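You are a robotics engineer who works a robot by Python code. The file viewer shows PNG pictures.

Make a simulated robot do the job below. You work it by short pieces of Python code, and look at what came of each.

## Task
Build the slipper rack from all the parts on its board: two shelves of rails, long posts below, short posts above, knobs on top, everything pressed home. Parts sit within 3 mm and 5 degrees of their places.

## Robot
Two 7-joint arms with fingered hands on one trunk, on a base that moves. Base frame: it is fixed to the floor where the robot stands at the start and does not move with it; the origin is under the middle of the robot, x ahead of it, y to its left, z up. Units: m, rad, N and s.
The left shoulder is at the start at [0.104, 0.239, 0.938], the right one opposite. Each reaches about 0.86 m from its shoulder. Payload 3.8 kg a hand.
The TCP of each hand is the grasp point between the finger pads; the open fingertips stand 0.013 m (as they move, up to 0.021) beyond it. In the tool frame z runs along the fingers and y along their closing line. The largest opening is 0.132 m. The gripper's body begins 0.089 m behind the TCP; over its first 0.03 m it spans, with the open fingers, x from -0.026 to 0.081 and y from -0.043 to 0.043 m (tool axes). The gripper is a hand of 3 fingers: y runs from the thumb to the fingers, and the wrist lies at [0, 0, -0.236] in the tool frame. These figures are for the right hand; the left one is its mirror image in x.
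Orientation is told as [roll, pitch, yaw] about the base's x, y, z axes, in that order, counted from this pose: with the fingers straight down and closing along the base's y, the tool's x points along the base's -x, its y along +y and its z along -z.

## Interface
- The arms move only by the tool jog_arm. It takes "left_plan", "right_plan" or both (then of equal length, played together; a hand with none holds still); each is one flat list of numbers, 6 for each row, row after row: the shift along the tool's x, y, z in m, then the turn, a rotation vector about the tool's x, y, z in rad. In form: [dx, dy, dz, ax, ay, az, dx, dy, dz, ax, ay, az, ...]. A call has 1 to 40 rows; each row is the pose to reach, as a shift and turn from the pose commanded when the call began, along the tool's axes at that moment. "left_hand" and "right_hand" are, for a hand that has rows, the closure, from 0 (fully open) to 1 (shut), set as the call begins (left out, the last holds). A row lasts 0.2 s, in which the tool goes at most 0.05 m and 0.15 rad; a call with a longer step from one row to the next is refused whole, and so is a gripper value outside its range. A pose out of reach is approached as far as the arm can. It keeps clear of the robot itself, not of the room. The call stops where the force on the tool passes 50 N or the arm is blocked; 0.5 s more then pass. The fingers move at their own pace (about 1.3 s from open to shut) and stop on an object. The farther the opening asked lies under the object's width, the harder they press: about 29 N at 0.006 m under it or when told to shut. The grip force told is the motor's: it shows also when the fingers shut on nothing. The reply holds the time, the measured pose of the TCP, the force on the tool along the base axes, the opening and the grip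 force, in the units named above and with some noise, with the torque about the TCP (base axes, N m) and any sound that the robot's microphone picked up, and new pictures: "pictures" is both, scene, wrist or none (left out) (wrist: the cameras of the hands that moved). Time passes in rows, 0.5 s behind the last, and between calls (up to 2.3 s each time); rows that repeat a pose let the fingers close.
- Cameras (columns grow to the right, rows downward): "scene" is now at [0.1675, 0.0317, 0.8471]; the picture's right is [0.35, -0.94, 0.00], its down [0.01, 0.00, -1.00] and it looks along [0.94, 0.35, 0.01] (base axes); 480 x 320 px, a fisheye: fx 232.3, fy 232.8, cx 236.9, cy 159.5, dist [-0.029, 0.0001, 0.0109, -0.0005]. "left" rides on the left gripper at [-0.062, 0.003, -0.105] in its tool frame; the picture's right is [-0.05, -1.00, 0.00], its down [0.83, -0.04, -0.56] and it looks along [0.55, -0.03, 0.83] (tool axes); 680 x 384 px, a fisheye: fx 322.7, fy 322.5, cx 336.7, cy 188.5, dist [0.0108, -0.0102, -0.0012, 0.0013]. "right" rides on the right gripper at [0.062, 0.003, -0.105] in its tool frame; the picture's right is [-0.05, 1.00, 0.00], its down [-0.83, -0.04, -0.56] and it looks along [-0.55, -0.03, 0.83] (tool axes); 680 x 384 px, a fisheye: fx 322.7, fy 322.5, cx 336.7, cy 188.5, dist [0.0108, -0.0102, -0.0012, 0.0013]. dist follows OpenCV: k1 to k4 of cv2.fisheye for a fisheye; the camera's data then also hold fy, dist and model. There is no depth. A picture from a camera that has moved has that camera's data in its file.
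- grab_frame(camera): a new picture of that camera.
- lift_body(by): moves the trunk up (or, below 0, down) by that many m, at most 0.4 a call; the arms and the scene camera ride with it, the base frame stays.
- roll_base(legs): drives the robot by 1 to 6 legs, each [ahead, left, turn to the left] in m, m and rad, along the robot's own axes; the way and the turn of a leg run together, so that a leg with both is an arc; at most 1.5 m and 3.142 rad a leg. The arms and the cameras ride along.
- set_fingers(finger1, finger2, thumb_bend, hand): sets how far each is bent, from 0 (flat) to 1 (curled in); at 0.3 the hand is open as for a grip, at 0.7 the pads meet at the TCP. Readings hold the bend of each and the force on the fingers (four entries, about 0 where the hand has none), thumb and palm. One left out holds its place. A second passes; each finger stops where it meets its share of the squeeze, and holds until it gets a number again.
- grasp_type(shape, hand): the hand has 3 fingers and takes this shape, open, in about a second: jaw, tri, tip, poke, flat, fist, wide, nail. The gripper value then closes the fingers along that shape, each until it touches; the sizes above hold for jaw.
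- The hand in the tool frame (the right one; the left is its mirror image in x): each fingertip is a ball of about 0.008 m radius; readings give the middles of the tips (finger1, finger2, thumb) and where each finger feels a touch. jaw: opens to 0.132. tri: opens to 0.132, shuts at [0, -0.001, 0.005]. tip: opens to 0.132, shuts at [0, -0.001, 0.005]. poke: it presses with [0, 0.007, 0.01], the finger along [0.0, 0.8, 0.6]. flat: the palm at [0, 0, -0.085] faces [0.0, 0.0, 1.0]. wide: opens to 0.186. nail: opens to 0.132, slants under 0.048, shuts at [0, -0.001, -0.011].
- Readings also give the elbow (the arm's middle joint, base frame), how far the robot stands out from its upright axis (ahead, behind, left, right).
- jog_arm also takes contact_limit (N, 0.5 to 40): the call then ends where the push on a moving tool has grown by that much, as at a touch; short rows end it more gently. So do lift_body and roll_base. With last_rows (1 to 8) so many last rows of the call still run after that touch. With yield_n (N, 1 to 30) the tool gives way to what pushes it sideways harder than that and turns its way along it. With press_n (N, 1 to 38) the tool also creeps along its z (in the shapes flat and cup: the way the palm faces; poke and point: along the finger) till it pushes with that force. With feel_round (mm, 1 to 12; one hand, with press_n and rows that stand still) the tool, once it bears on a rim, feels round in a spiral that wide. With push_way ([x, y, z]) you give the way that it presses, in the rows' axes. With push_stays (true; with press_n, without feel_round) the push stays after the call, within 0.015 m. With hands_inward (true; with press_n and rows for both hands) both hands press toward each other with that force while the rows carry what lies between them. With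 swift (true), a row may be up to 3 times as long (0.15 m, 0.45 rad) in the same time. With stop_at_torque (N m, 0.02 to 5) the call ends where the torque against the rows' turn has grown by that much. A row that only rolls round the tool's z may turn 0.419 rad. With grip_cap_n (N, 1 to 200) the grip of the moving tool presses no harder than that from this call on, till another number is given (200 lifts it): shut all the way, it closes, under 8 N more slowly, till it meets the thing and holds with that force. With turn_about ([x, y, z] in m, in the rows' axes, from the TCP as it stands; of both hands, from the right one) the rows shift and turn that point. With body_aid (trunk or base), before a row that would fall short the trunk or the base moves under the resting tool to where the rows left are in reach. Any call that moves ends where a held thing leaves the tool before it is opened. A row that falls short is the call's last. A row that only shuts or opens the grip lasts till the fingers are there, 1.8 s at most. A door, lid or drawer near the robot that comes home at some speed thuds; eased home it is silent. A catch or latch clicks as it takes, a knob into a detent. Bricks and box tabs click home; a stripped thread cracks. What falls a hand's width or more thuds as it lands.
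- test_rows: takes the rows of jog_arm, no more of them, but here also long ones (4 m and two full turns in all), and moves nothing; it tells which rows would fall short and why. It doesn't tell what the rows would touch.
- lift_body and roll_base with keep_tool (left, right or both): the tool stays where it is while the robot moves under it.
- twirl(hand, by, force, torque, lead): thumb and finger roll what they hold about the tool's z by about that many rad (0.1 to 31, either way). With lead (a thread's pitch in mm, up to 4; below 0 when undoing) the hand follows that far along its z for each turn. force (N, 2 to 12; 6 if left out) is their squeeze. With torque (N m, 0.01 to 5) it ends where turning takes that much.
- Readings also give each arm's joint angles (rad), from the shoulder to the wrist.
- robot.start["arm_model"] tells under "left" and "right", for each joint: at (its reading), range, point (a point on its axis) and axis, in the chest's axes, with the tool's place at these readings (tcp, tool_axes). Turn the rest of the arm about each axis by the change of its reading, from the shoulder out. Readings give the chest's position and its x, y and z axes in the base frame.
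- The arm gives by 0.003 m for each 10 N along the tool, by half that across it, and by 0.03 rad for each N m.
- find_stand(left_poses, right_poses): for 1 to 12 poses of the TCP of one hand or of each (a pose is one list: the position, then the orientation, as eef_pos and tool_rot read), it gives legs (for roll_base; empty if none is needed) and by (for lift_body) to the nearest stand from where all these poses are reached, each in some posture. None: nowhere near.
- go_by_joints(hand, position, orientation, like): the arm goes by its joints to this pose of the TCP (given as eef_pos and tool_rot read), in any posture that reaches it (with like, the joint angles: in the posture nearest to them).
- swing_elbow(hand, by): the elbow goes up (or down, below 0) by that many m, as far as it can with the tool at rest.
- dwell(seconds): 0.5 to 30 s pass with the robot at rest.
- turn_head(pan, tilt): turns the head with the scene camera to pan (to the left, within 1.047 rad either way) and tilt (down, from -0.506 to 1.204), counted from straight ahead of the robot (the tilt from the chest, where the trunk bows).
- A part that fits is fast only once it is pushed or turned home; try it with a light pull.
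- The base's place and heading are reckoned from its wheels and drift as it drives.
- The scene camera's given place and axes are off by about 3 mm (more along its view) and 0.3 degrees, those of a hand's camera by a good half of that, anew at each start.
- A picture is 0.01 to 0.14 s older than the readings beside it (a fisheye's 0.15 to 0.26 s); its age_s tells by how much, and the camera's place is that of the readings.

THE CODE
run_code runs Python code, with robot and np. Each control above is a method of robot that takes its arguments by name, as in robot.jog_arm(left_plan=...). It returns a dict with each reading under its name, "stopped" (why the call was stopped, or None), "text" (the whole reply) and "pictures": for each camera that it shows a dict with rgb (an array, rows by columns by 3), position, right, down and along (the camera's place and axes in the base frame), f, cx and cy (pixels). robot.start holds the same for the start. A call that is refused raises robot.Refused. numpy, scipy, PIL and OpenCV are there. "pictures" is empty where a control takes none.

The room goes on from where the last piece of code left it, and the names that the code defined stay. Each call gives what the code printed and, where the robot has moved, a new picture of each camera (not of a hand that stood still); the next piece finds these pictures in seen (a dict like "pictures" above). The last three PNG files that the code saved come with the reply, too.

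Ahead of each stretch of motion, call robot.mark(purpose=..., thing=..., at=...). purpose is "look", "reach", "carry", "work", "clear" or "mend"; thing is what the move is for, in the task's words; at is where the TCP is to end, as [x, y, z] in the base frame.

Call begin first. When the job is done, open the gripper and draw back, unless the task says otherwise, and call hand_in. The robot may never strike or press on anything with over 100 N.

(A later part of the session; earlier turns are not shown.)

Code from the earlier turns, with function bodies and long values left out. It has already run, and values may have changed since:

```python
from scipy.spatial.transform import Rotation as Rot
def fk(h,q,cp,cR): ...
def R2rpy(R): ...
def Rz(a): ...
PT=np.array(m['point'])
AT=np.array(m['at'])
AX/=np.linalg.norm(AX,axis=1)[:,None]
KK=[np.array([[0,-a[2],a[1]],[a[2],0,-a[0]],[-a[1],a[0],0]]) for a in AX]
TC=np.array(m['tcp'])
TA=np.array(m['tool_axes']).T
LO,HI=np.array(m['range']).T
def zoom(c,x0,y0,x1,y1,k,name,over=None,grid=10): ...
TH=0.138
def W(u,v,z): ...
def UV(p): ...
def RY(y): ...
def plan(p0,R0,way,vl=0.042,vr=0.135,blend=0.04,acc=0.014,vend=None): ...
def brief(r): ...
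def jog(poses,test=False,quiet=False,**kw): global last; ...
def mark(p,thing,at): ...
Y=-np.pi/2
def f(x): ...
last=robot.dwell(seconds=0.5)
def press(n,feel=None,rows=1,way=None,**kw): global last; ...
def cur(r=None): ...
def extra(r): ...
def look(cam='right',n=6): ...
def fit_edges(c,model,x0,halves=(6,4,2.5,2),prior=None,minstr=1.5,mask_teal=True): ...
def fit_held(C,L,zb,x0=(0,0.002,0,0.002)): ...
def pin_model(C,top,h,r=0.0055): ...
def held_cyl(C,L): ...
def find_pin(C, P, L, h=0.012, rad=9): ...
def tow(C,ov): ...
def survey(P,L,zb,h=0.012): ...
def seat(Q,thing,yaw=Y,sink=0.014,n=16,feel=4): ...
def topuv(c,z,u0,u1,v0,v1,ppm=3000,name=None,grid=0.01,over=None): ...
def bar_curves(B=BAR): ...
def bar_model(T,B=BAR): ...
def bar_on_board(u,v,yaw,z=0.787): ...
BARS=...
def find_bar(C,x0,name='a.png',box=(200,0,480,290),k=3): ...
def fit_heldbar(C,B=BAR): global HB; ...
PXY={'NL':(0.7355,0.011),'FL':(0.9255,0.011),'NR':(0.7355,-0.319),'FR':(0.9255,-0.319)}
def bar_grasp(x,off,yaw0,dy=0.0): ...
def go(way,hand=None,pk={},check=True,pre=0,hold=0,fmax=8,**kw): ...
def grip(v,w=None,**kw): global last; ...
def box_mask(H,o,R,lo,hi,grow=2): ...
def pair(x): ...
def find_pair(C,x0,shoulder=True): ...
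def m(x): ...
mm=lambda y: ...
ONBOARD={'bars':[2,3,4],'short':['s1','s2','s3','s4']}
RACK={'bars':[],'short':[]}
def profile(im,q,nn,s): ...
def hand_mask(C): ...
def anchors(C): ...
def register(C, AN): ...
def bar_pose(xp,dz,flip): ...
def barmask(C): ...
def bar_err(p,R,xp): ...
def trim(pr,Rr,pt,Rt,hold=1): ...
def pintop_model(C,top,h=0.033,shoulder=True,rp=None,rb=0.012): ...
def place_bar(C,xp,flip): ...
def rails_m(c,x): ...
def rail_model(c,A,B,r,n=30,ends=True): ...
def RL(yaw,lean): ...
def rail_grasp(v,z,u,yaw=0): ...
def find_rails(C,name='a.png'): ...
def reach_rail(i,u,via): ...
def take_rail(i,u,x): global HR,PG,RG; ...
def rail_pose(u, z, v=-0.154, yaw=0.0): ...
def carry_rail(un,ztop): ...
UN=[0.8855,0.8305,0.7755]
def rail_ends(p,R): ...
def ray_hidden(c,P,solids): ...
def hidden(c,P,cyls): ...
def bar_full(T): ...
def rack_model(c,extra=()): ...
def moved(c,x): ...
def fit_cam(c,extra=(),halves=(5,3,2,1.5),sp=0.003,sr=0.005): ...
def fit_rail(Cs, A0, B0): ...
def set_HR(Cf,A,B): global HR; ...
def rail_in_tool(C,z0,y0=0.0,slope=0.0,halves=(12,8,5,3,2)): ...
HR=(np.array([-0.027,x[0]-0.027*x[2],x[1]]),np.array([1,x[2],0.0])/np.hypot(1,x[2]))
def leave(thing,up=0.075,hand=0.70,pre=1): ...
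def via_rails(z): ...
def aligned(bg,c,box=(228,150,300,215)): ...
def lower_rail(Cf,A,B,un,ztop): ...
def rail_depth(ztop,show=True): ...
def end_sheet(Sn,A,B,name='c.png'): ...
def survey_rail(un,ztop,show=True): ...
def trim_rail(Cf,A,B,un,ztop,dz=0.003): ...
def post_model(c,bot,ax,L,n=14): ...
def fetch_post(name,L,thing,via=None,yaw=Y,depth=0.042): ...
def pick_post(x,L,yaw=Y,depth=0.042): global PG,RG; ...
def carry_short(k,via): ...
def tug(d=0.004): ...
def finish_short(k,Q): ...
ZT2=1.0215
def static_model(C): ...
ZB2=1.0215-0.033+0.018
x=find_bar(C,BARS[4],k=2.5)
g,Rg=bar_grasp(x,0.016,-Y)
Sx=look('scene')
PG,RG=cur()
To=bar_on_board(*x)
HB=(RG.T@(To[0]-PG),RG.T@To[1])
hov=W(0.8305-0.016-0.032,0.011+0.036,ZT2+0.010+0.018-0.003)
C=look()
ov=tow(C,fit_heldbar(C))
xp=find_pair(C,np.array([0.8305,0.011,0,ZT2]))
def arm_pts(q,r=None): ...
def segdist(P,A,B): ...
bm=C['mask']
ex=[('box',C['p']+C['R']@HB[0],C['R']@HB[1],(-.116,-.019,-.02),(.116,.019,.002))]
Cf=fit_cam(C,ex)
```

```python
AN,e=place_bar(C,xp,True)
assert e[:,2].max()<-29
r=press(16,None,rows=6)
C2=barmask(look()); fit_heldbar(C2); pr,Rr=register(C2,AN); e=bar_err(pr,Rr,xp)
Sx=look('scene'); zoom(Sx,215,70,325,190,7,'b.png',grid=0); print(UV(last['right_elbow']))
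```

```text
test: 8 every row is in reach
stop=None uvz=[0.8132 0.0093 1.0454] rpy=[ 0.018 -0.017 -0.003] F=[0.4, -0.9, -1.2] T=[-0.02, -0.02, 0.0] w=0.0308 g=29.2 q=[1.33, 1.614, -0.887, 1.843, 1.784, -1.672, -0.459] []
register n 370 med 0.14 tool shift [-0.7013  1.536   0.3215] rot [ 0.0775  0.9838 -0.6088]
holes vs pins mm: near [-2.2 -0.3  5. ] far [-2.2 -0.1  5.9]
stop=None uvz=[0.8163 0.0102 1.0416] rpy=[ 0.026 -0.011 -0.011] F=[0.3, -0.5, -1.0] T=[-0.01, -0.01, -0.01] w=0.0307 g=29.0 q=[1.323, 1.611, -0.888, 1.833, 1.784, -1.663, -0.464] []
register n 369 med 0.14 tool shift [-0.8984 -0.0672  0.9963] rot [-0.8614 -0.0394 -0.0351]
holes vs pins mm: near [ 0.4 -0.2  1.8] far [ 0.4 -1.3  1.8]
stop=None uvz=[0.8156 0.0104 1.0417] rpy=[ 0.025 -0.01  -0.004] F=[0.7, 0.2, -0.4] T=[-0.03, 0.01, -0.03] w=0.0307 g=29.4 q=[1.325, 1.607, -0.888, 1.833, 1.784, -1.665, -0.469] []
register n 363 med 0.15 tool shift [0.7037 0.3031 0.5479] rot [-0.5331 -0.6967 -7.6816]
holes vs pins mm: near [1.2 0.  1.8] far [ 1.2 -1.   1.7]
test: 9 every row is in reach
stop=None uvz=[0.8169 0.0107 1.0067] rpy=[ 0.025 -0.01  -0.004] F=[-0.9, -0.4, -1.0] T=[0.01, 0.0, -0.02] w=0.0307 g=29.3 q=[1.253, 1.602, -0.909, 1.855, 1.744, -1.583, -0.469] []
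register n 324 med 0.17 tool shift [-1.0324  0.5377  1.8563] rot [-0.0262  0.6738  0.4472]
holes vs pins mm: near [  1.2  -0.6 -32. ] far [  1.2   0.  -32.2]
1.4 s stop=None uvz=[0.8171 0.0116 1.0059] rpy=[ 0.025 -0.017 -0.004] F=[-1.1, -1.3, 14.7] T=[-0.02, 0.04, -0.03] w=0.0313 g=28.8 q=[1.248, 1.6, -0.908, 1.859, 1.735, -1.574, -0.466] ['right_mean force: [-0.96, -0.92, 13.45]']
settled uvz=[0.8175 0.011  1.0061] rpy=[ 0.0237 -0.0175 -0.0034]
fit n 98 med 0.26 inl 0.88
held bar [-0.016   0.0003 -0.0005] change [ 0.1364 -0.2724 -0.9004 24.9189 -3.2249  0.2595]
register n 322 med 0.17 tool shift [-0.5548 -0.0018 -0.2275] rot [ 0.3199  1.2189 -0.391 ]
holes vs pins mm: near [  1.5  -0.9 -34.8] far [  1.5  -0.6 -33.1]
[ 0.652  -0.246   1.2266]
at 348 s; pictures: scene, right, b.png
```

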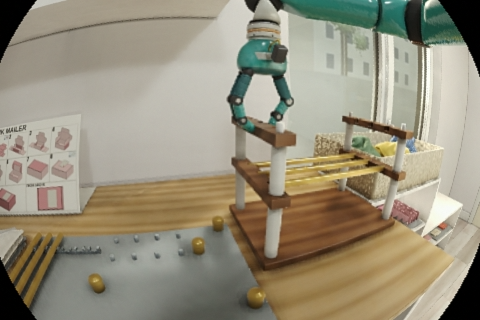

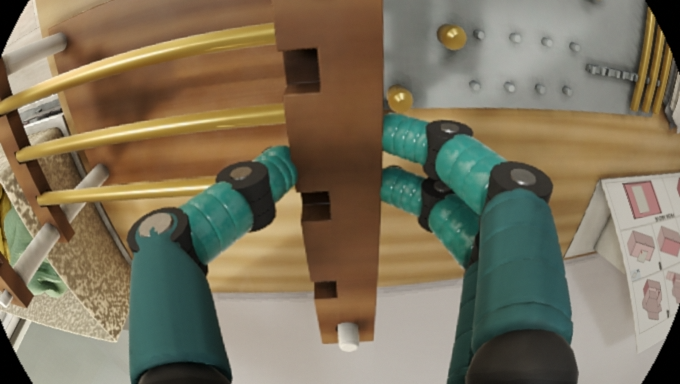

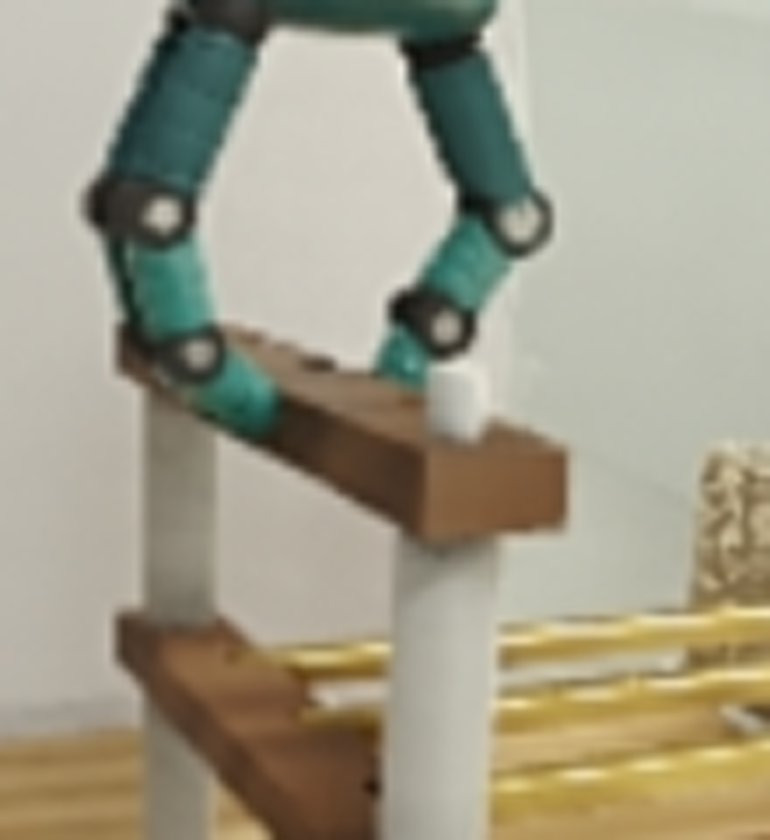

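```python
RACK['bars'].append((W(0.8305,0.011,ZB2),Rz(TH+np.pi)))
def chest(): return np.array(last['chest position']),np.array(last['chest axes']).T
def jac(q):
    cp,cR=chest(); R=np.eye(3);t=np.zeros(3);Z=[];O=[]
    for i in range(7):
        Z.append(R@AX[i]);O.append(R@PT[i]+t); d=q[i]-AT[i]; Ri=np.eye(3)+np.sin(d)*KK[i]+(1-np.cos(d))*(KK[i]@KK[i]); t=t+R@(PT[i]-Ri@PT[i]); R=R@Ri
    p=R@TC+t; Z=np.array(Z);O=np.array(O); J=np.vstack([cR@np.cross(Z,p-O).T,cR@Z.T]); return cR@p+cp,cR@R@TA,O@cR.T+cp,J
def track(q,poses):
    q=np.array(q,float); out=[]
    for p,R in poses:
        for it in range(30):
            pp,RR,O,J=jac(q); e=np.r_[p-pp,Rot.from_matrix(R@RR.T).as_rotvec()]
            if np.linalg.norm(e)<2e-4: break
            dq=J.T@np.linalg.solve(J@J.T+1e-5*np.eye(6),e); q=q+dq*min(1,0.05/np.abs(dq).max())
        out.append(q.copy())
    return out
def swing(q,dz):
    q=np.array(q,float); p,R,O,J=jac(q); z0=O[3,2]
    for it in range(400):
        _,_,O,J=jac(q)
        if abs(O[3,2]-z0)>=abs(dz): break
        n=np.linalg.svd(J)[2][-1]; s=np.sign((jac(q+1e-3*n)[2][3,2]-O[3,2])*dz); q2=track(q+0.01*s*n,[(p,R)])[0]
        if (q2<LO+.03).any() or (q2>HI-.03).any(): break
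        q=q2
    return q
def obstacles(knobs=True):
    P=[]
    for v in(0.011,-0.319):
        for z in(ZB2,0.909):
            P+=[W(u,v+dv,z-dz) for u in np.linspace(0.7165,0.9445,24) for dv in(-.017,.017) for dz in(0,.018)]
        for u in(0.7355,0.9255): P+=[W(u+du,v+dv,z) for z in np.r_[np.linspace(0.79,1.0,16),1.02,1.036 if knobs else 1.021] for du,dv in((.012,0),(-.012,0),(0,.012),(0,-.012))]
    P+=[W(0.972,v,1.33) for v in np.linspace(0.005,0.6,30)]
    return np.array(P)
OB=obstacles()
def segd(P,A,B): t=np.clip((P-A)@(B-A)/((B-A)@(B-A)),0,1); return np.linalg.norm(P-A-t[:,None]*(B-A),axis=1).min()
def clear(q):
    p,R,O,J=jac(q); T=lambda *a:p+R@np.array(a)
    return dict(upper=segd(OB,O[2],O[3])-0.055,elbow=segd(OB,O[3],O[4])-0.05,fore=segd(OB,O[4],O[5])-0.042,body=segd(OB,O[5],T(0,0,-.11))-0.046,cam=segd(OB,T(.065,0,-.11),T(-.035,0,-.12))-0.027,knuck=min(segd(OB,T(x,s*.05,-.048),T(x,s*.035,-.09))-0.014 for s in(-1,1) for x in(-.012,.012)))
def report(qs,name=''):
    cl=[clear(q) for q in qs]; m={k:round(min(c[k] for c in cl)*1000) for k in cl[0]}; Q=np.array(qs)
    print(name,m,'joint margin',round(float(np.minimum(Q-LO,HI-Q).min()),2),'j',int(np.minimum(Q-LO,HI-Q).min(0).argmin())+1,'end q',qs[-1].round(2),'elbow',UV(jac(qs[-1])[2][3]).round(2)); return min(m.values())
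def RP_(yaw,tilt): return RY(yaw)@Rot.from_rotvec([0,tilt,0]).as_matrix()
print(UV(RP_(Y,-0.35)[:,2]))
q0=np.array(last['right_joint angles']); p,R=cur()
for dz in(0,0.08,0.14):
    qs0=swing(track(q0,[(p+[0,0,.05],R)])[0],dz); print('swing',dz,qs0.round(2),UV(jac(qs0)[2][3]))
    for nm,(g,Rg) in {'rail4':rail_grasp(0.4606,0.784,0.705),'rail6':rail_grasp(0.5286,0.784,0.705),'K1':(W(0.645,0.078,0.788),RY(Y)),'K2':(W(0.795,0.125,0.788),RP_(Y,-0.2)),'K3':(W(0.85,0.083,0.788),RP_(Y,-0.35)),'K4':(W(0.718,0.328,0.788),RY(Y))}.items():
        up=g-0.27*Rg[:,2]; up[2]=1.05
        if nm[0]=='r': up=W(0.74,0.25,1.03)
        report(track(qs0,plan(p+[0,0,.05],R,[(up,Rg),(g,Rg)])),'  '+nm)
```

```text
[-0.     -0.3429 -0.9394]
swing 0 [ 1.34  1.6  -0.87  1.81  1.79 -1.7  -0.48] [ 0.653  -0.2413  1.2385]
  rail4 {'upper': 12, 'elbow': 17, 'fore': 64, 'body': 95, 'cam': 100, 'knuck': 55} joint margin 0.31 j 6 end q [ 1.38  0.36 -1.21  1.14  1.24 -1.14 -0.03] elbow [0.67 0.1  1.06]
  rail6 {'upper': 30, 'elbow': 35, 'fore': 83, 'body': 96, 'cam': 99, 'knuck': 54} joint margin 0.31 j 6 end q [ 1.49  0.06 -1.18  0.62  1.32 -1.09 -0.25] elbow [0.61 0.18 1.08]
  K1 {'upper': 88, 'elbow': 79, 'fore': 21, 'body': 41, 'cam': 46, 'knuck': 30} joint margin 0.09 j 4 end q [ 1.02  1.29 -1.27  2.28  1.14 -1.29  1.79] elbow [ 0.68 -0.2   1.12]
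  K2 {'upper': 69, 'elbow': -4, 'fore': -11, 'body': 73, 'cam': 60, 'knuck': 59} joint margin 0.07 j 6 end q [ 1.22  0.99 -1.25  1.59  1.32 -1.51  1.39] elbow [ 0.71 -0.1   1.1 ]
  K3 {'upper': 54, 'elbow': -1, 'fore': 2, 'body': 47, 'cam': 37, 'knuck': 56} joint margin -0.05 j 6 end q [ 1.24  0.94 -1.25  1.35  1.27 -1.61  1.19] elbow [ 0.71 -0.09  1.1 ]
  K4 {'upper': 6, 'elbow': 11, 'fore': 68, 'body': 99, 'cam': 102, 'knuck': 59} joint margin 0.22 j 6 end q [ 1.39  0.58 -1.32  1.4   1.33 -1.38  1.62] elbow [0.7  0.04 1.09]
swing 0.08 [ 2.28  1.64 -2.04  1.82  1.95 -1.41 -0.56] [ 0.6309 -0.2301  1.3191]
  rail4 {'upper': 132, 'elbow': 137, 'fore': 124, 'body': 95, 'cam': 100, 'knuck': 54} joint margin 0.53 j 3 end q [ 1.77  0.35 -1.94  1.14  1.91 -0.69 -0.03] elbow [0.67 0.14 1.17]
  rail6 {'upper': 152, 'elbow': 157, 'fore': 124, 'body': 96, 'cam': 99, 'knuck': 54} joint margin 0.48 j 2 end q [ 1.7   0.07 -1.83  0.62  2.03 -0.86 -0.28] elbow [0.61 0.19 1.12]
  K1 {'upper': 181, 'elbow': 93, 'fore': 30, 'body': 41, 'cam': 46, 'knuck': 30} joint margin 0.09 j 4 end q [ 1.83  1.17 -2.26  2.27  1.16 -0.77  2.05] elbow [ 0.71 -0.11  1.25]
  K2 {'upper': 150, 'elbow': 93, 'fore': 71, 'body': 73, 'cam': 60, 'knuck': 59} joint margin 0.29 j 3 end q [ 1.87  0.88 -2.27  1.59  1.87 -0.9   1.37] elbow [ 0.72 -0.02  1.24]
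  K3 {'upper': 128, 'elbow': 82, 'fore': 66, 'body': 47, 'cam': 37, 'knuck': 56} joint margin 0.3 j 3 end q [ 1.8   0.84 -2.27  1.34  1.92 -1.06  1.18] elbow [ 0.72 -0.01  1.22]
  K4 {'upper': 165, 'elbow': 162, 'fore': 123, 'body': 99, 'cam': 102, 'knuck': 59} joint margin 0.36 j 3 end q [ 1.94  0.47 -2.21  1.39  2.08 -0.76  1.53] elbow [0.68 0.11 1.23]
swing 0.14 [ 2.65  1.53 -2.53  1.8   2.08 -1.25 -0.64] [ 0.6183 -0.2102  1.3628]
  rail4 {'upper': 172, 'elbow': 179, 'fore': 124, 'body': 95, 'cam': 100, 'knuck': 55} joint margin 0.04 j 3 end q [ 1.9   0.28 -2.19  1.13  2.26 -0.54 -0.17] elbow [0.65 0.16 1.2 ]
  rail6 {'upper': 182, 'elbow': 190, 'fore': 124, 'body': 96, 'cam': 99, 'knuck': 54} joint margin 0.04 j 3 end q [ 1.77  0.04 -2.08  0.61  2.34 -0.79 -0.35] elbow [0.61 0.2  1.14]
  K1 {'upper': 204, 'elbow': 121, 'fore': 44, 'body': 41, 'cam': 46, 'knuck': 30} joint margin -0.22 j 3 end q [ 2.09  0.92 -2.63  2.26  1.07 -0.46  2.31] elbow [ 0.71 -0.03  1.3 ]
  K2 {'upper': 189, 'elbow': 134, 'fore': 97, 'body': 73, 'cam': 60, 'knuck': 59} joint margin -0.11 j 3 end q [ 2.06  0.65 -2.68  1.58  2.33 -0.62  1.14] elbow [0.7  0.06 1.28]
  K3 {'upper': 159, 'elbow': 114, 'fore': 85, 'body': 47, 'cam': 37, 'knuck': 56} joint margin -0.11 j 3 end q [ 1.96  0.65 -2.67  1.33  2.34 -0.84  1.  ] elbow [0.71 0.05 1.25]
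  K4 {'upper': 217, 'elbow': 213, 'fore': 123, 'body': 99, 'cam': 102, 'knuck': 59} joint margin 0.03 j 3 end q [ 2.1   0.29 -2.53  1.39  2.6  -0.57  1.23] elbow [0.64 0.16 1.26]
at 348 s; pictures: none, as the robot has not moved
```

```python
leave('side bar',up=0.052,hand=0.62)
mark('reach','rail',rail_grasp(0.4606,0.784,0.708)[0])
last=robot.swing_elbow(hand='right',by=0.07); print(brief(last),UV(last['right_elbow']),extra(last))
_go=go
def go(way,hand=None,pk={},check=True,pre=0,hold=0,fmax=8,margin=12,**kw):
    p0,R0=cur(); ps=plan(p0,R0,way,**pk)
    if len(ps)>8:
        qs=track(last['right_joint angles'],ps); cl=[clear(q) for q in qs]; m={k:round(min(c[k] for c in cl)*1000) for k in cl[0]}; print('clearance',m)
        if min(m[k] for k in('upper','elbow','fore','body','cam'))<margin: raise RuntimeError('too close')
    r=_go(way,hand,pk,check,pre,hold,fmax,**kw)
    if 'leant' in r['text']: raise RuntimeError('arm touched')
    return r
def via_rails2(): return [(W(0.76,0.17,1.06),RY(0),0.06),(W(0.72,0.36,0.96),RL(0,-0.2),0.06)]
C,x=reach_rail(3,0.708,via_rails2()); assert np.abs(x[:2]).max()<0.004; print(UV(last['right_elbow']))
```

```text
test: 5 every row is in reach
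stop=None uvz=[0.8174 0.0092 1.0488] rpy=[ 0.023 -0.01  -0.006] F=[0.4, -0.1, 0.3] T=[0.01, 0.0, -0.01] w=0.0492 g=0.0 q=[1.321, 1.602, -0.862, 1.819, 1.784, -1.691, -0.473] []
stop=None uvz=[0.818  0.0097 1.0489] rpy=[ 0.023 -0.01  -0.006] F=[-0.5, 0.0, 0.8] T=[0.0, 0.01, 0.02] w=0.0492 g=0.0 q=[2.129, 1.662, -1.852, 1.831, 1.918, -1.452, -0.543] [ 0.6378 -0.2359  1.3025] []
clearance {'upper': 119, 'elbow': 124, 'fore': 123, 'body': 94, 'cam': 96, 'knuck': 61}
test: 20 every row is in reach
stop=None uvz=[0.7049 0.4488 0.818 ] rpy=[ 0.302 -0.004  0.003] F=[0.5, -0.5, -0.8] T=[-0.01, -0.01, 0.03] w=0.0229 g=0.1 q=[1.752, 0.452, -1.787, 1.255, 1.737, -0.794, 0.061] ['right_mean force: [0.06, -0.17, -0.51]']
fit n 161 med 0.17 inl 0.96
rails dv,dz,yaw [-0.2025 -0.0413  0.2252]
[0.6884 0.1096 1.1751]
at 357 s; pictures: scene, right, a.png
```

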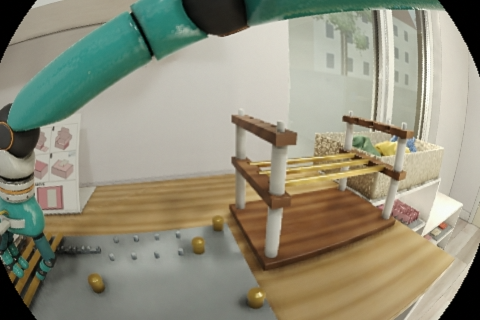

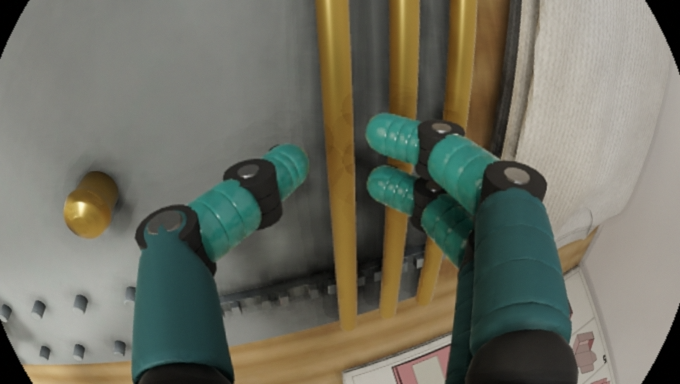

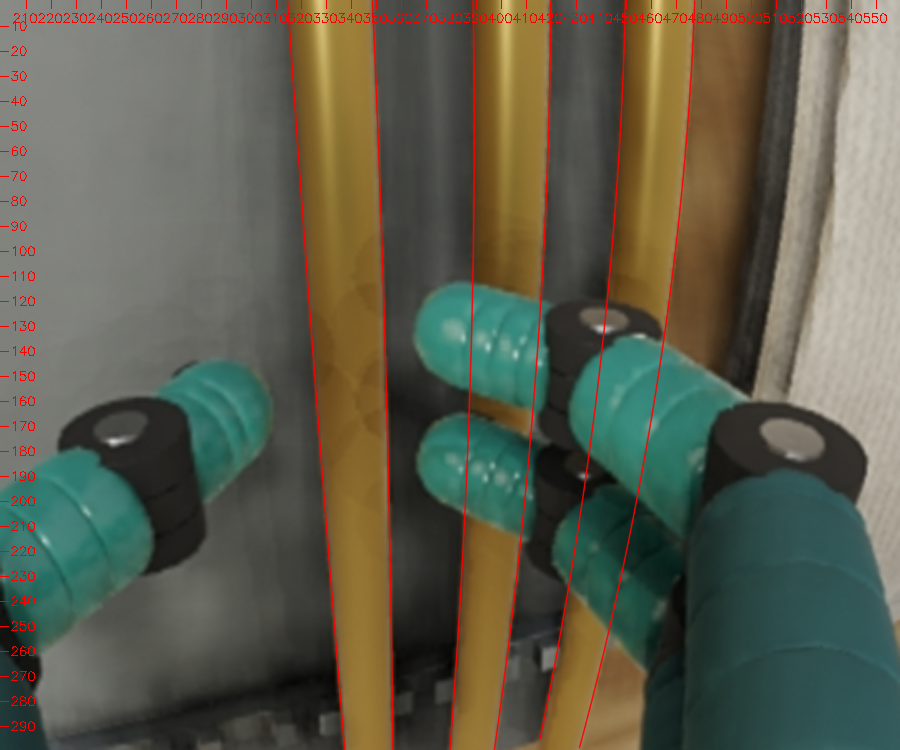

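```python
def carry_rail(un,ztop):
    ph,Rh=rail_pose(un,ztop+0.007+0.006); zc=ztop+0.058; u0,v0,_=UV(PG)
    way=[(PG+[0,0,0.07],RG,0.04),(W(u0+0.02,0.33,zc),RL(-0.35,-0.12),0.07),(W((un+0.75)/2,0.08,zc+0.003),RY(Y+0.3),0.08),(ph+[0,0,0.042],Rh,0.025),(ph,Rh)]
    p0,R0=cur(); ps=plan(p0,R0,way,acc=0.01,vend=0.006); d=[segd(obstacles(False),*rail_ends(p,R))-0.007 for p,R in ps]; print('rail clearance mm',np.round(np.array(d[-14:])*1000))
    assert min(d[:-5])>0.012
    mark('carry','rail',ph-[0,0,0.019]); go(way,pre=1,hold=2,pk=dict(acc=0.01,vend=0.006))
take_rail(3,0.708,x); HR=(np.array([HR[0][0],0.0009,0.003]),np.array([1,-0.003,-0.01]))
carry_rail(UN[0],ZB2)
Cf,A,B=survey_rail(UN[0],ZB2)
```

```text
test: 5 every row is in reach
stop=None uvz=[0.7093 0.4611 0.7873] rpy=[ 0.301  0.007 -0.006] F=[0.0, -0.5, 0.8] T=[0.01, 0.0, -0.02] w=0.0229 g=0.0 q=[1.684, 0.379, -1.77, 1.126, 1.742, -0.791, 0.0] []
fit n 166 med 0.18 inl 0.93
rails dv,dz,yaw [ 1.2992 -3.0906 -0.5043]
rail in tool before closing [-1.8335 -0.8944  7.0131]
stop=None uvz=[0.7086 0.4599 0.7881] rpy=[ 0.302  0.004 -0.005] F=[-0.8, -1.3, -1.0] T=[0.0, 0.0, 0.01] w=0.0101 g=29.1 q=[1.684, 0.38, -1.772, 1.127, 1.74, -0.789, 0.002] [[0.0116, 0.0119, 0.0051], [-0.0115, 0.0122, 0.0051], [-0.0003, -0.0125, 0.0042]] [9.4, 10.5, 0.0, 0.0, 20.2, 0.1] ['right_mean force: [0.05, -0.08, 0.59]']
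rail clearance mm [50. 47. 49. 50. 50. 50. 50. 49. 49. 44. 31. 18.  9.  6.]
clearance {'upper': 107, 'elbow': 112, 'fore': 89, 'body': 85, 'cam': 107, 'knuck': 68}
test: 30 every row is in reach
stop=None uvz=[ 0.8849 -0.1514  1.0224] rpy=[ 0.003 -0.009 -1.577] F=[-0.6, 0.0, -0.7] T=[-0.03, 0.0, 0.01] w=0.0105 g=29.2 q=[2.142, 1.785, -2.082, 1.473, 1.902, -1.438, 0.51] ['right_mean force: [-0.19, 0.21, -0.78]']
dead reckoning v 0.5505205326104823
fit n 151 med 0.26 inl 0.9
cam shift [ 0.2903 -0.3925 -4.5714] [-7.3307  4.8049  3.4874]
fit n 648 med 0.26 inl 0.96
cam shift [ 0.2154 -1.9479 -0.6031] [-1.9235  3.2784  0.5715]
rail fit {(0, 0): (18, 0.05), (0, 1): (22, 0.05), (0, 2): (7, -0.02), (1, 0): (23, 0.09), (1, 1): (33, 0.07), (1, 2): (9, 0.7), (1, 3): (9, 0.14)}
right end vs pocket mm [ 1.3 -1.5  4. ] left end [ 1.2 -1.5  0.7]
at 366 s; pictures: scene, right, c.png
```

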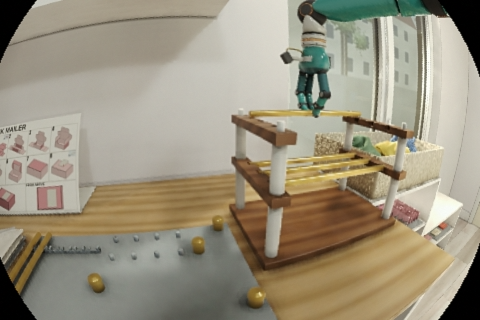

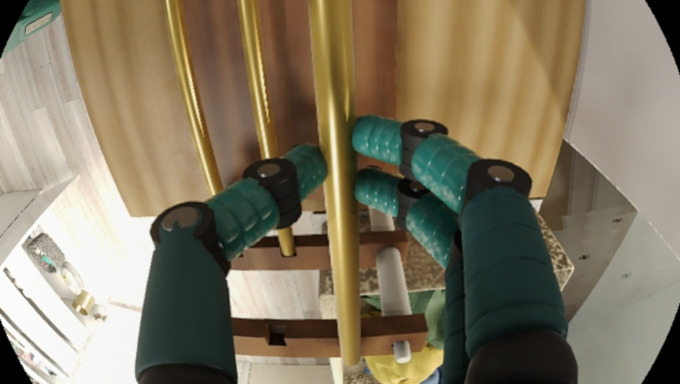

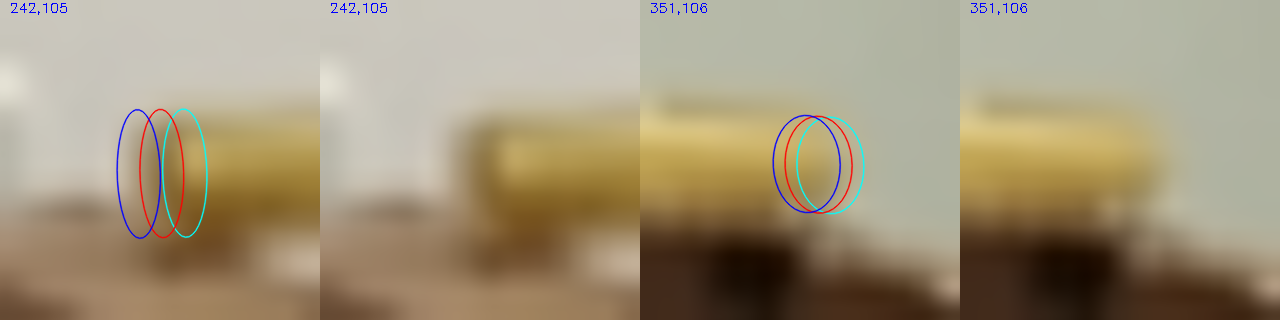

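```python
trim_rail(Cf,A+W(0,.0002,0),B+W(0,.0002,0),UN[0],ZB2,0.002)
Cf,A,B=survey_rail(UN[0],ZB2)
```

```text
HR (array([-0.0025,  0.001 ,  0.0032]), array([ 1.    , -0.0024, -0.0067]))
stop=None uvz=[ 0.8847 -0.1503  1.0225] rpy=[ 0.005  0.001 -1.576] F=[0.1, -0.1, -0.5] T=[-0.02, -0.01, 0.0] w=0.0105 g=29.3 q=[2.143, 1.796, -2.079, 1.487, 1.904, -1.433, 0.517] ['right_mean force: [-0.03, 0.52, -0.69]']
dead reckoning v 0.46351285349624516
fit n 153 med 0.22 inl 0.95
cam shift [ 0.2067  0.0688 -4.0633] [-7.1461  5.1012  0.212 ]
fit n 634 med 0.23 inl 0.95
cam shift [-0.2282 -2.0489 -1.0473] [-1.8593  1.5591  0.1897]
rail fit {(0, 0): (15, 0.06), (0, 1): (24, 0.08), (0, 2): (9, -0.05), (1, 0): (26, 0.29), (1, 1): (35, 0.13), (1, 2): (5, 0.6), (1, 3): (9, 0.09)}
right end vs pocket mm [-0.7 -0.9  2.1] left end [-0.4 -0.9  2.3]
at 367 s; pictures: scene, c.png
```

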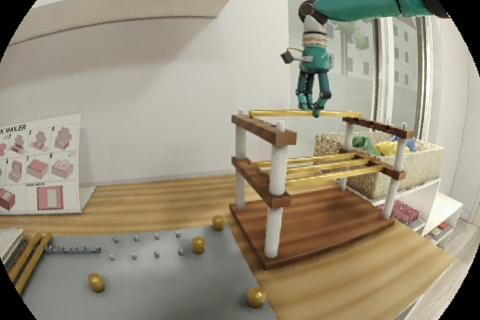

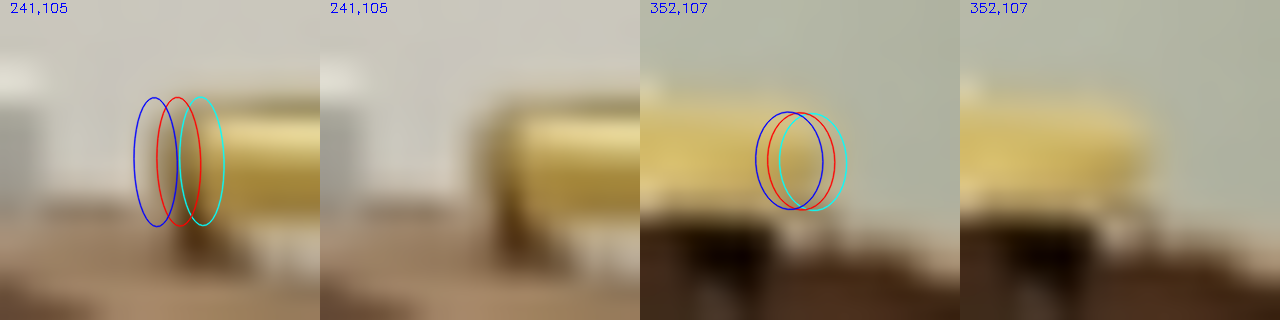

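```python
set_HR(Cf,A,B); mark('work','rail',cur()[0]-[0,0,0.0145])
r=press(5,None,rows=10); d=rail_depth(ZB2)
```

```text
HR (array([-0.0031,  0.0011,  0.0034]), array([ 1.    , -0.0027, -0.0065]))
2.2 s stop=None uvz=[ 0.8853 -0.1504  1.013 ] rpy=[ 0.005  0.001 -1.576] F=[-0.3, -0.7, 4.3] T=[0.02, 0.03, -0.04] w=0.0105 g=29.0 q=[2.121, 1.792, -2.082, 1.491, 1.906, -1.405, 0.515] ['right_mean force: [0.22, -0.62, 2.31]']
settled uvz=[ 0.8854 -0.1511  1.0137] rpy=[ 0.0041  0.0009 -1.5751]
fit n 636 med 0.24 inl 0.93
cam shift [-0.3306 -2.0122 -1.3364] [-2.4527  0.9114  0.4641]
fit n 171 med 0.24 inl 0.89
cam shift [-0.9088 -0.0161 -3.3789] [-4.2185  4.585   0.356 ]
rail fit {(0, 0): (19, -0.0), (0, 1): (21, -0.03), (0, 2): (5, -0.02), (1, 0): (28, 0.27), (1, 1): (33, 0.09), (1, 2): (2, -0.25), (1, 3): (9, -0.04)}
ends sunk mm [-12.2  -1. ] u 0.8849 0.8845
at 369 s; pictures: scene, right, a.png
```

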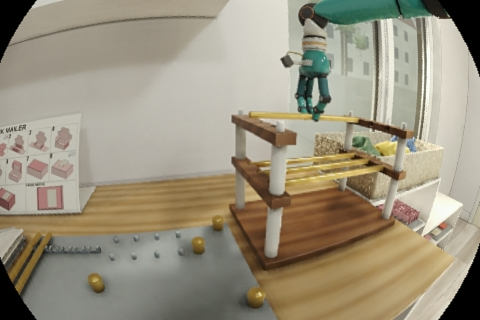

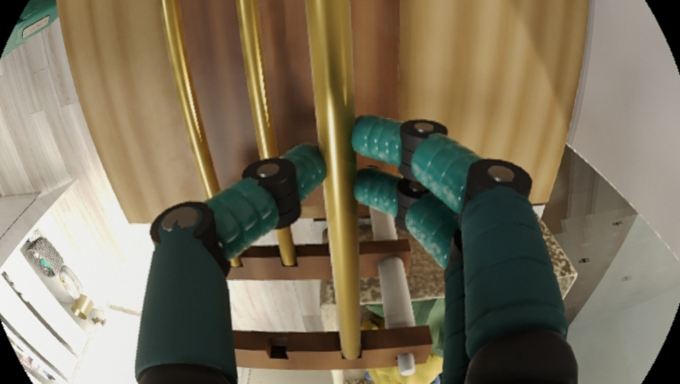

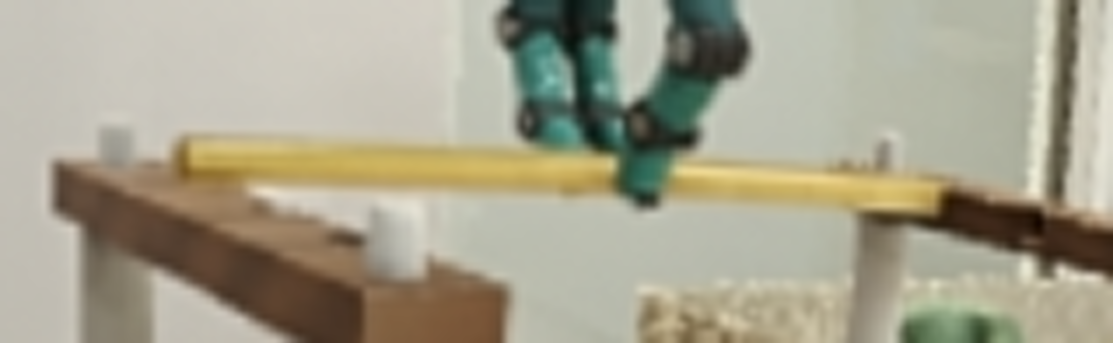

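```python
p,R=cur(); mark('work','rail',p+W(0.0005,-0.002,-0.006))
dd=W(0.0005,-0.002,0)
jog([(p+dd*s,R) for s in(0.4,0.8,1,1,1,1,1,1,1,1)],press_n=4.5,push_way=[float(x) for x in R.T@np.array([0,0,-1.])]); d=rail_depth(ZB2)
```

```text
stop=None uvz=[ 0.8851 -0.1518  1.0075] rpy=[ 0.005 -0.001 -1.576] F=[0.4, -0.5, 4.6] T=[-0.04, 0.03, -0.02] w=0.0104 g=29.6 q=[2.105, 1.791, -2.086, 1.487, 1.908, -1.389, 0.51] ['right_mean force: [0.47, 0.2, 1.73]']
fit n 616 med 0.24 inl 0.94
cam shift [-0.0302 -1.6463 -1.635 ] [-3.3881  1.0108 -0.0155]
fit n 176 med 0.23 inl 0.9
cam shift [-0.2772 -1.357  -3.0206] [-3.4032  3.6566  1.8065]
rail fit {(0, 0): (16, 0.12), (0, 1): (21, -0.09), (0, 2): (6, 0.22), (1, 0): (16, 0.0), (1, 1): (25, 0.05), (1, 2): (3, -0.24), (1, 3): (1, 1.06)}
ends sunk mm [-11.1 -11.5] u 0.8849 0.886
at 371 s; pictures: scene, right, a.png
```

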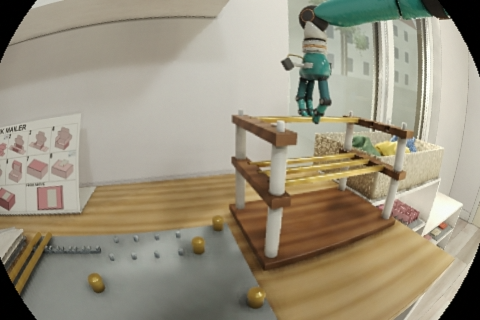

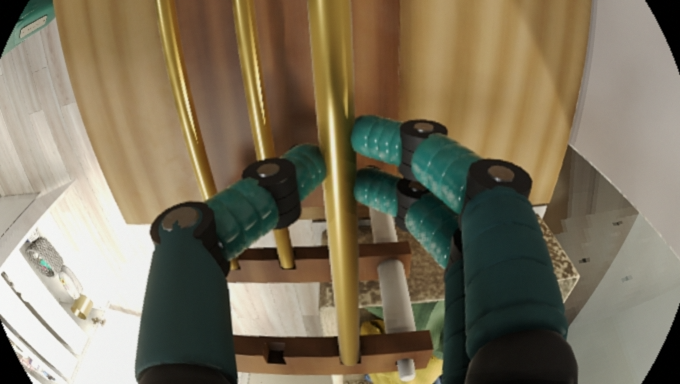

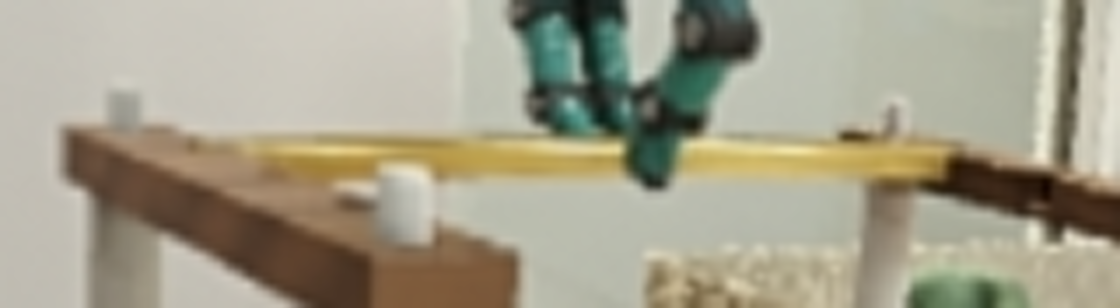

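```python
RACK['rails'].append((UN[0],ZB2-0.005))
leave('rail',0.045,hand=0.80)
def via_rails3(): return [(W(0.78,0.06,1.065),RY(Y+0.6),0.07),(W(0.72,0.36,0.97),RL(-0.1,-0.2),0.06)]
C,x=reach_rail(4,0.708,via_rails3()); assert np.abs(x[:2]).max()<0.004
take_rail(4,0.708,x); HR=(np.array([HR[0][0],0.0009,0.003]),np.array([1,-0.003,-0.01]))
carry_rail(UN[1],ZB2)
Cf,A,B=survey_rail(UN[1],ZB2)
```

```text
test: 4 every row is in reach
stop=None uvz=[ 0.8846 -0.1531  1.0506] rpy=[ 0.005  0.001 -1.576] F=[0.2, -0.4, -0.1] T=[0.01, 0.03, -0.01] w=0.0255 g=0.0 q=[2.162, 1.806, -2.014, 1.464, 1.892, -1.522, 0.51] []
clearance {'upper': 128, 'elbow': 133, 'fore': 111, 'body': 99, 'cam': 118, 'knuck': 56}
test: 25 every row is in reach
stop=None uvz=[0.7066 0.4857 0.817 ] rpy=[ 0.302 -0.002  0.001] F=[1.1, -0.4, -0.1] T=[0.0, -0.01, 0.03] w=0.0225 g=0.0 q=[1.726, 0.325, -1.735, 1.042, 1.787, -0.853, -0.04] ['right_mean force: [0.1, 0.37, -0.19]']
fit n 121 med 0.19 inl 0.98
rails dv,dz,yaw [ 0.7563  0.2433 -0.8186]
test: 5 every row is in reach
stop=None uvz=[0.7081 0.493  0.7882] rpy=[ 0.301 -0.002  0.   ] F=[0.2, -1.9, 2.4] T=[-0.07, 0.0, -0.01] w=0.0229 g=0.1 q=[1.681, 0.258, -1.752, 0.93, 1.808, -0.831, -0.099] []
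fit n 120 med 0.23 inl 0.96
rails dv,dz,yaw [ 1.0576 -0.3143 -0.7442]
rail in tool before closing [-2.4411  1.7672  5.7679]
stop=None uvz=[0.7076 0.4917 0.7881] rpy=[ 0.302 -0.004  0.002] F=[-0.6, 1.6, 0.0] T=[0.02, 0.0, 0.0] w=0.0118 g=28.2 q=[1.679, 0.258, -1.752, 0.93, 1.806, -0.829, -0.099] [[0.0121, 0.013, 0.0051], [-0.0116, 0.0129, 0.0054], [0.0004, -0.0116, 0.003]] [13.8, 13.5, 0.0, 0.0, 26.3, 0.0] ['right_mean force: [-0.16, 0.39, 0.63]']
rail clearance mm [56. 47. 48. 50. 50. 50. 50. 49. 49. 47. 33. 19. 10.  7.]
clearance {'upper': 128, 'elbow': 133, 'fore': 128, 'body': 106, 'cam': 121, 'knuck': 65}
test: 30 every row is in reach
stop=None uvz=[ 0.8303 -0.1545  1.019 ] rpy=[-0.003 -0.016 -1.575] F=[-0.2, 0.2, -1.3] T=[0.0, -0.02, 0.0] w=0.0114 g=29.0 q=[2.089, 1.95, -1.963, 1.733, 1.817, -1.485, 0.639] ['right_mean force: [-0.02, 0.07, -0.37]']
dead reckoning v -2.9173104407696493
fit n 144 med 0.26 inl 0.9
cam shift [ 0.2411  0.1497 -3.6697] [-6.7744  3.5185  0.0209]
fit n 616 med 0.25 inl 0.96
cam shift [-0.2583 -1.763  -0.9405] [-2.2266  2.0557  0.2796]
rail fit {(0, 0): (19, -0.11), (0, 1): (23, 0.02), (0, 2): (9, -0.0), (1, 0): (22, -0.05), (1, 1): (18, -0.08), (1, 2): (8, -0.04), (1, 3): (4, -0.01)}
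right end vs pocket mm [ 1.5 -3.7  4.9] left end [ 1.4 -3.9 -6.6]
at 387 s; pictures: scene, right, a.png, c.png
```

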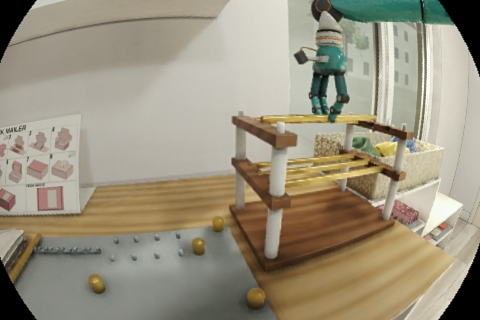

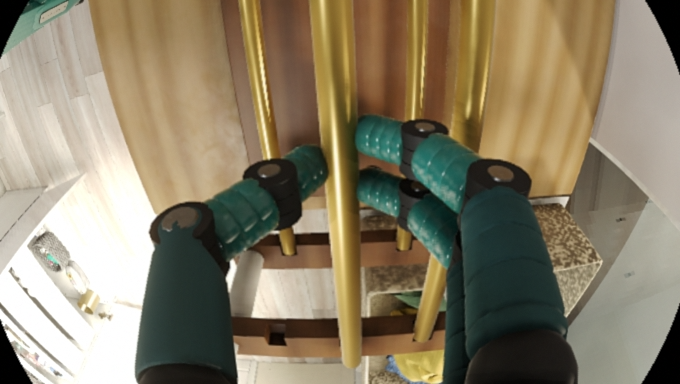

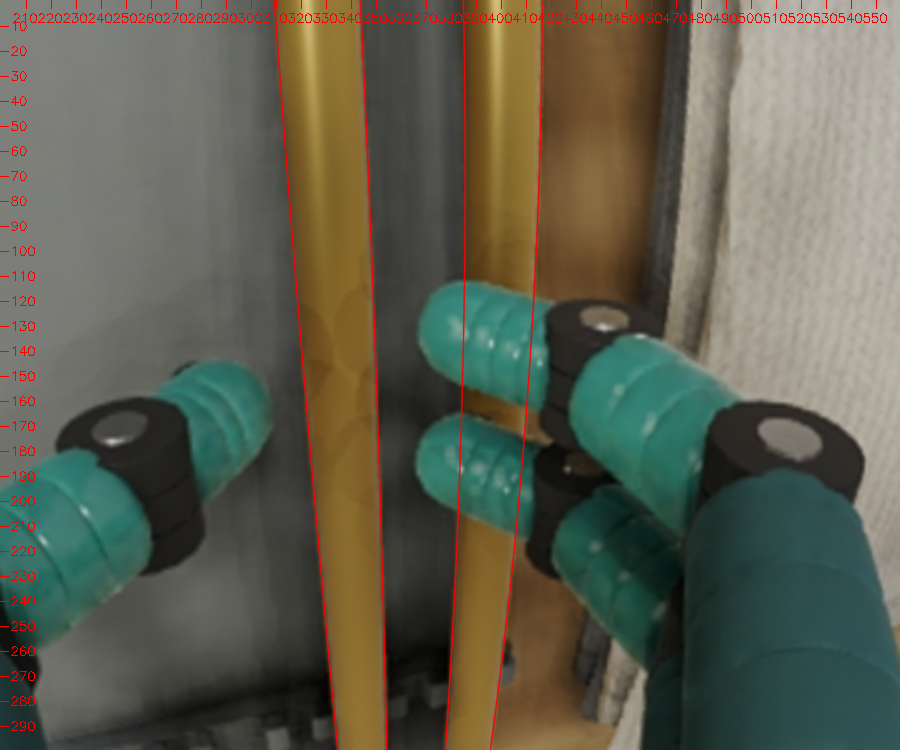

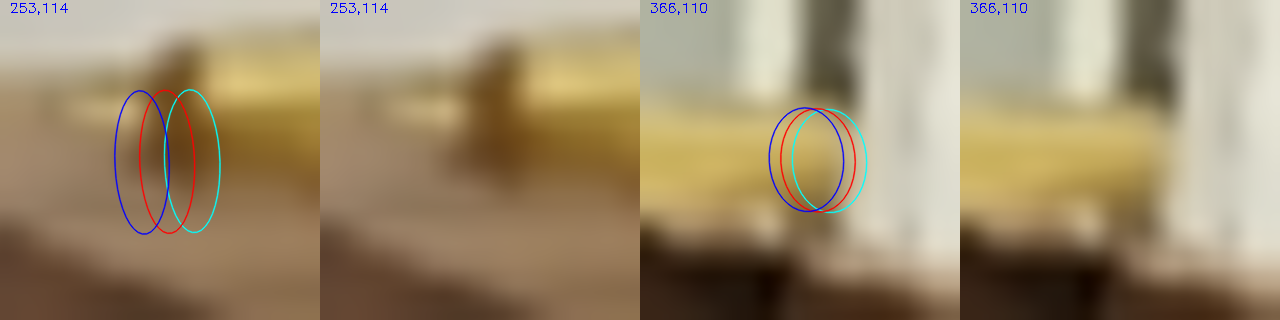

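```python
def trim_rail(Cf,A,B,un,ztop,dz=0.003,dv=0.0):
    set_HR(Cf,A,B); pt,Rt=rail_pose(un,ztop+0.007+dz,-0.154+dv); trim(Cf['p'],Cf['R'],pt,Rt,hold=2)
trim_rail(Cf,A+W(0,-.0006,-0.001),B+W(0,-.0006,0.005),UN[1],ZB2,0.003,-0.0015)
Cf,A,B=survey_rail(UN[1],ZB2)
```

```text
HR (array([-0.0034,  0.0015,  0.0024]), array([ 0.9995, -0.0041, -0.0047]))
stop=None uvz=[ 0.8281 -0.1517  1.0218] rpy=[ 0.005  0.012 -1.578] F=[1.1, -0.3, -0.7] T=[-0.01, -0.01, 0.0] w=0.0113 g=28.5 q=[2.093, 1.969, -1.955, 1.747, 1.829, -1.477, 0.637] ['right_mean force: [-0.22, 0.65, -0.53]']
dead reckoning v -1.4439701065045163
fit n 157 med 0.27 inl 0.9
cam shift [ 0.3241  1.9622 -4.1846] [-11.8199   3.0094   1.9787]
fit n 613 med 0.26 inl 0.95
cam shift [-0.1613 -1.7009 -1.1647] [-2.6992  1.8409 -0.0653]
rail fit {(0, 0): (17, 0.0), (0, 1): (19, 0.07), (0, 2): (9, -0.08), (1, 0): (24, 0.09), (1, 1): (20, -0.06), (1, 2): (7, 0.07), (1, 3): (3, -0.45)}
right end vs pocket mm [-0.9 -0.2  3.6] left end [-1.5 -0.3 -4.2]
at 388 s; pictures: scene, c.png
```

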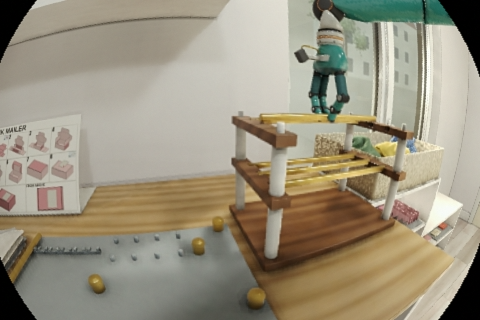

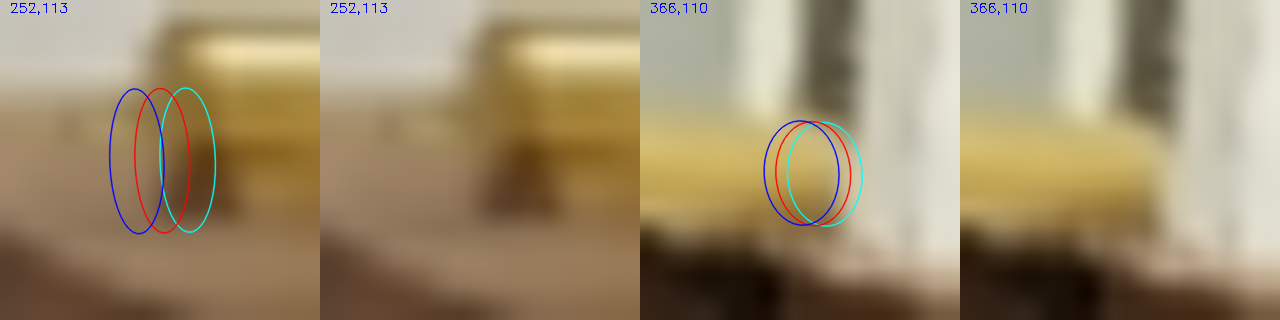

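```python
set_HR(Cf,A+W(0,-.001,0),B+W(0,-.001,0.007)); p,R=cur(); mark('work','rail',p-[0,0,0.015])
def seat_rail(dd,n=10):
    p,R=cur(); return jog([(p+dd,R)]*n,press_n=5,push_way=[float(x) for x in R.T@np.array([0,0,-1.])])
r=seat_rail(W(0.001,0,0),11); d=rail_depth(ZB2)
```

```text
HR (array([-0.0038,  0.0014,  0.0021]), array([ 0.9997, -0.0051,  0.0025]))
stop=None uvz=[ 0.8298 -0.1517  1.0067] rpy=[ 0.009  0.012 -1.574] F=[0.4, -0.3, 3.9] T=[-0.03, 0.01, 0.0] w=0.0108 g=29.2 q=[2.059, 1.958, -1.974, 1.751, 1.826, -1.424, 0.634] ['right_mean force: [0.67, 0.15, 0.8]']
fit n 608 med 0.24 inl 0.95
cam shift [-0.3334 -1.7394 -1.5959] [-3.4748  0.5534  0.1791]
fit n 156 med 0.21 inl 0.9
cam shift [-0.1204  0.751  -3.5933] [-7.2042  5.7434 -0.2379]
rail fit {(0, 0): (18, 0.17), (0, 1): (18, 0.15), (0, 2): (4, -0.28), (1, 0): (19, 0.1), (1, 1): (25, -0.07), (1, 3): (2, -0.62)}
ends sunk mm [-12.8 -11.3] u 0.8299 0.8318
at 390 s; pictures: scene, right, a.png
```

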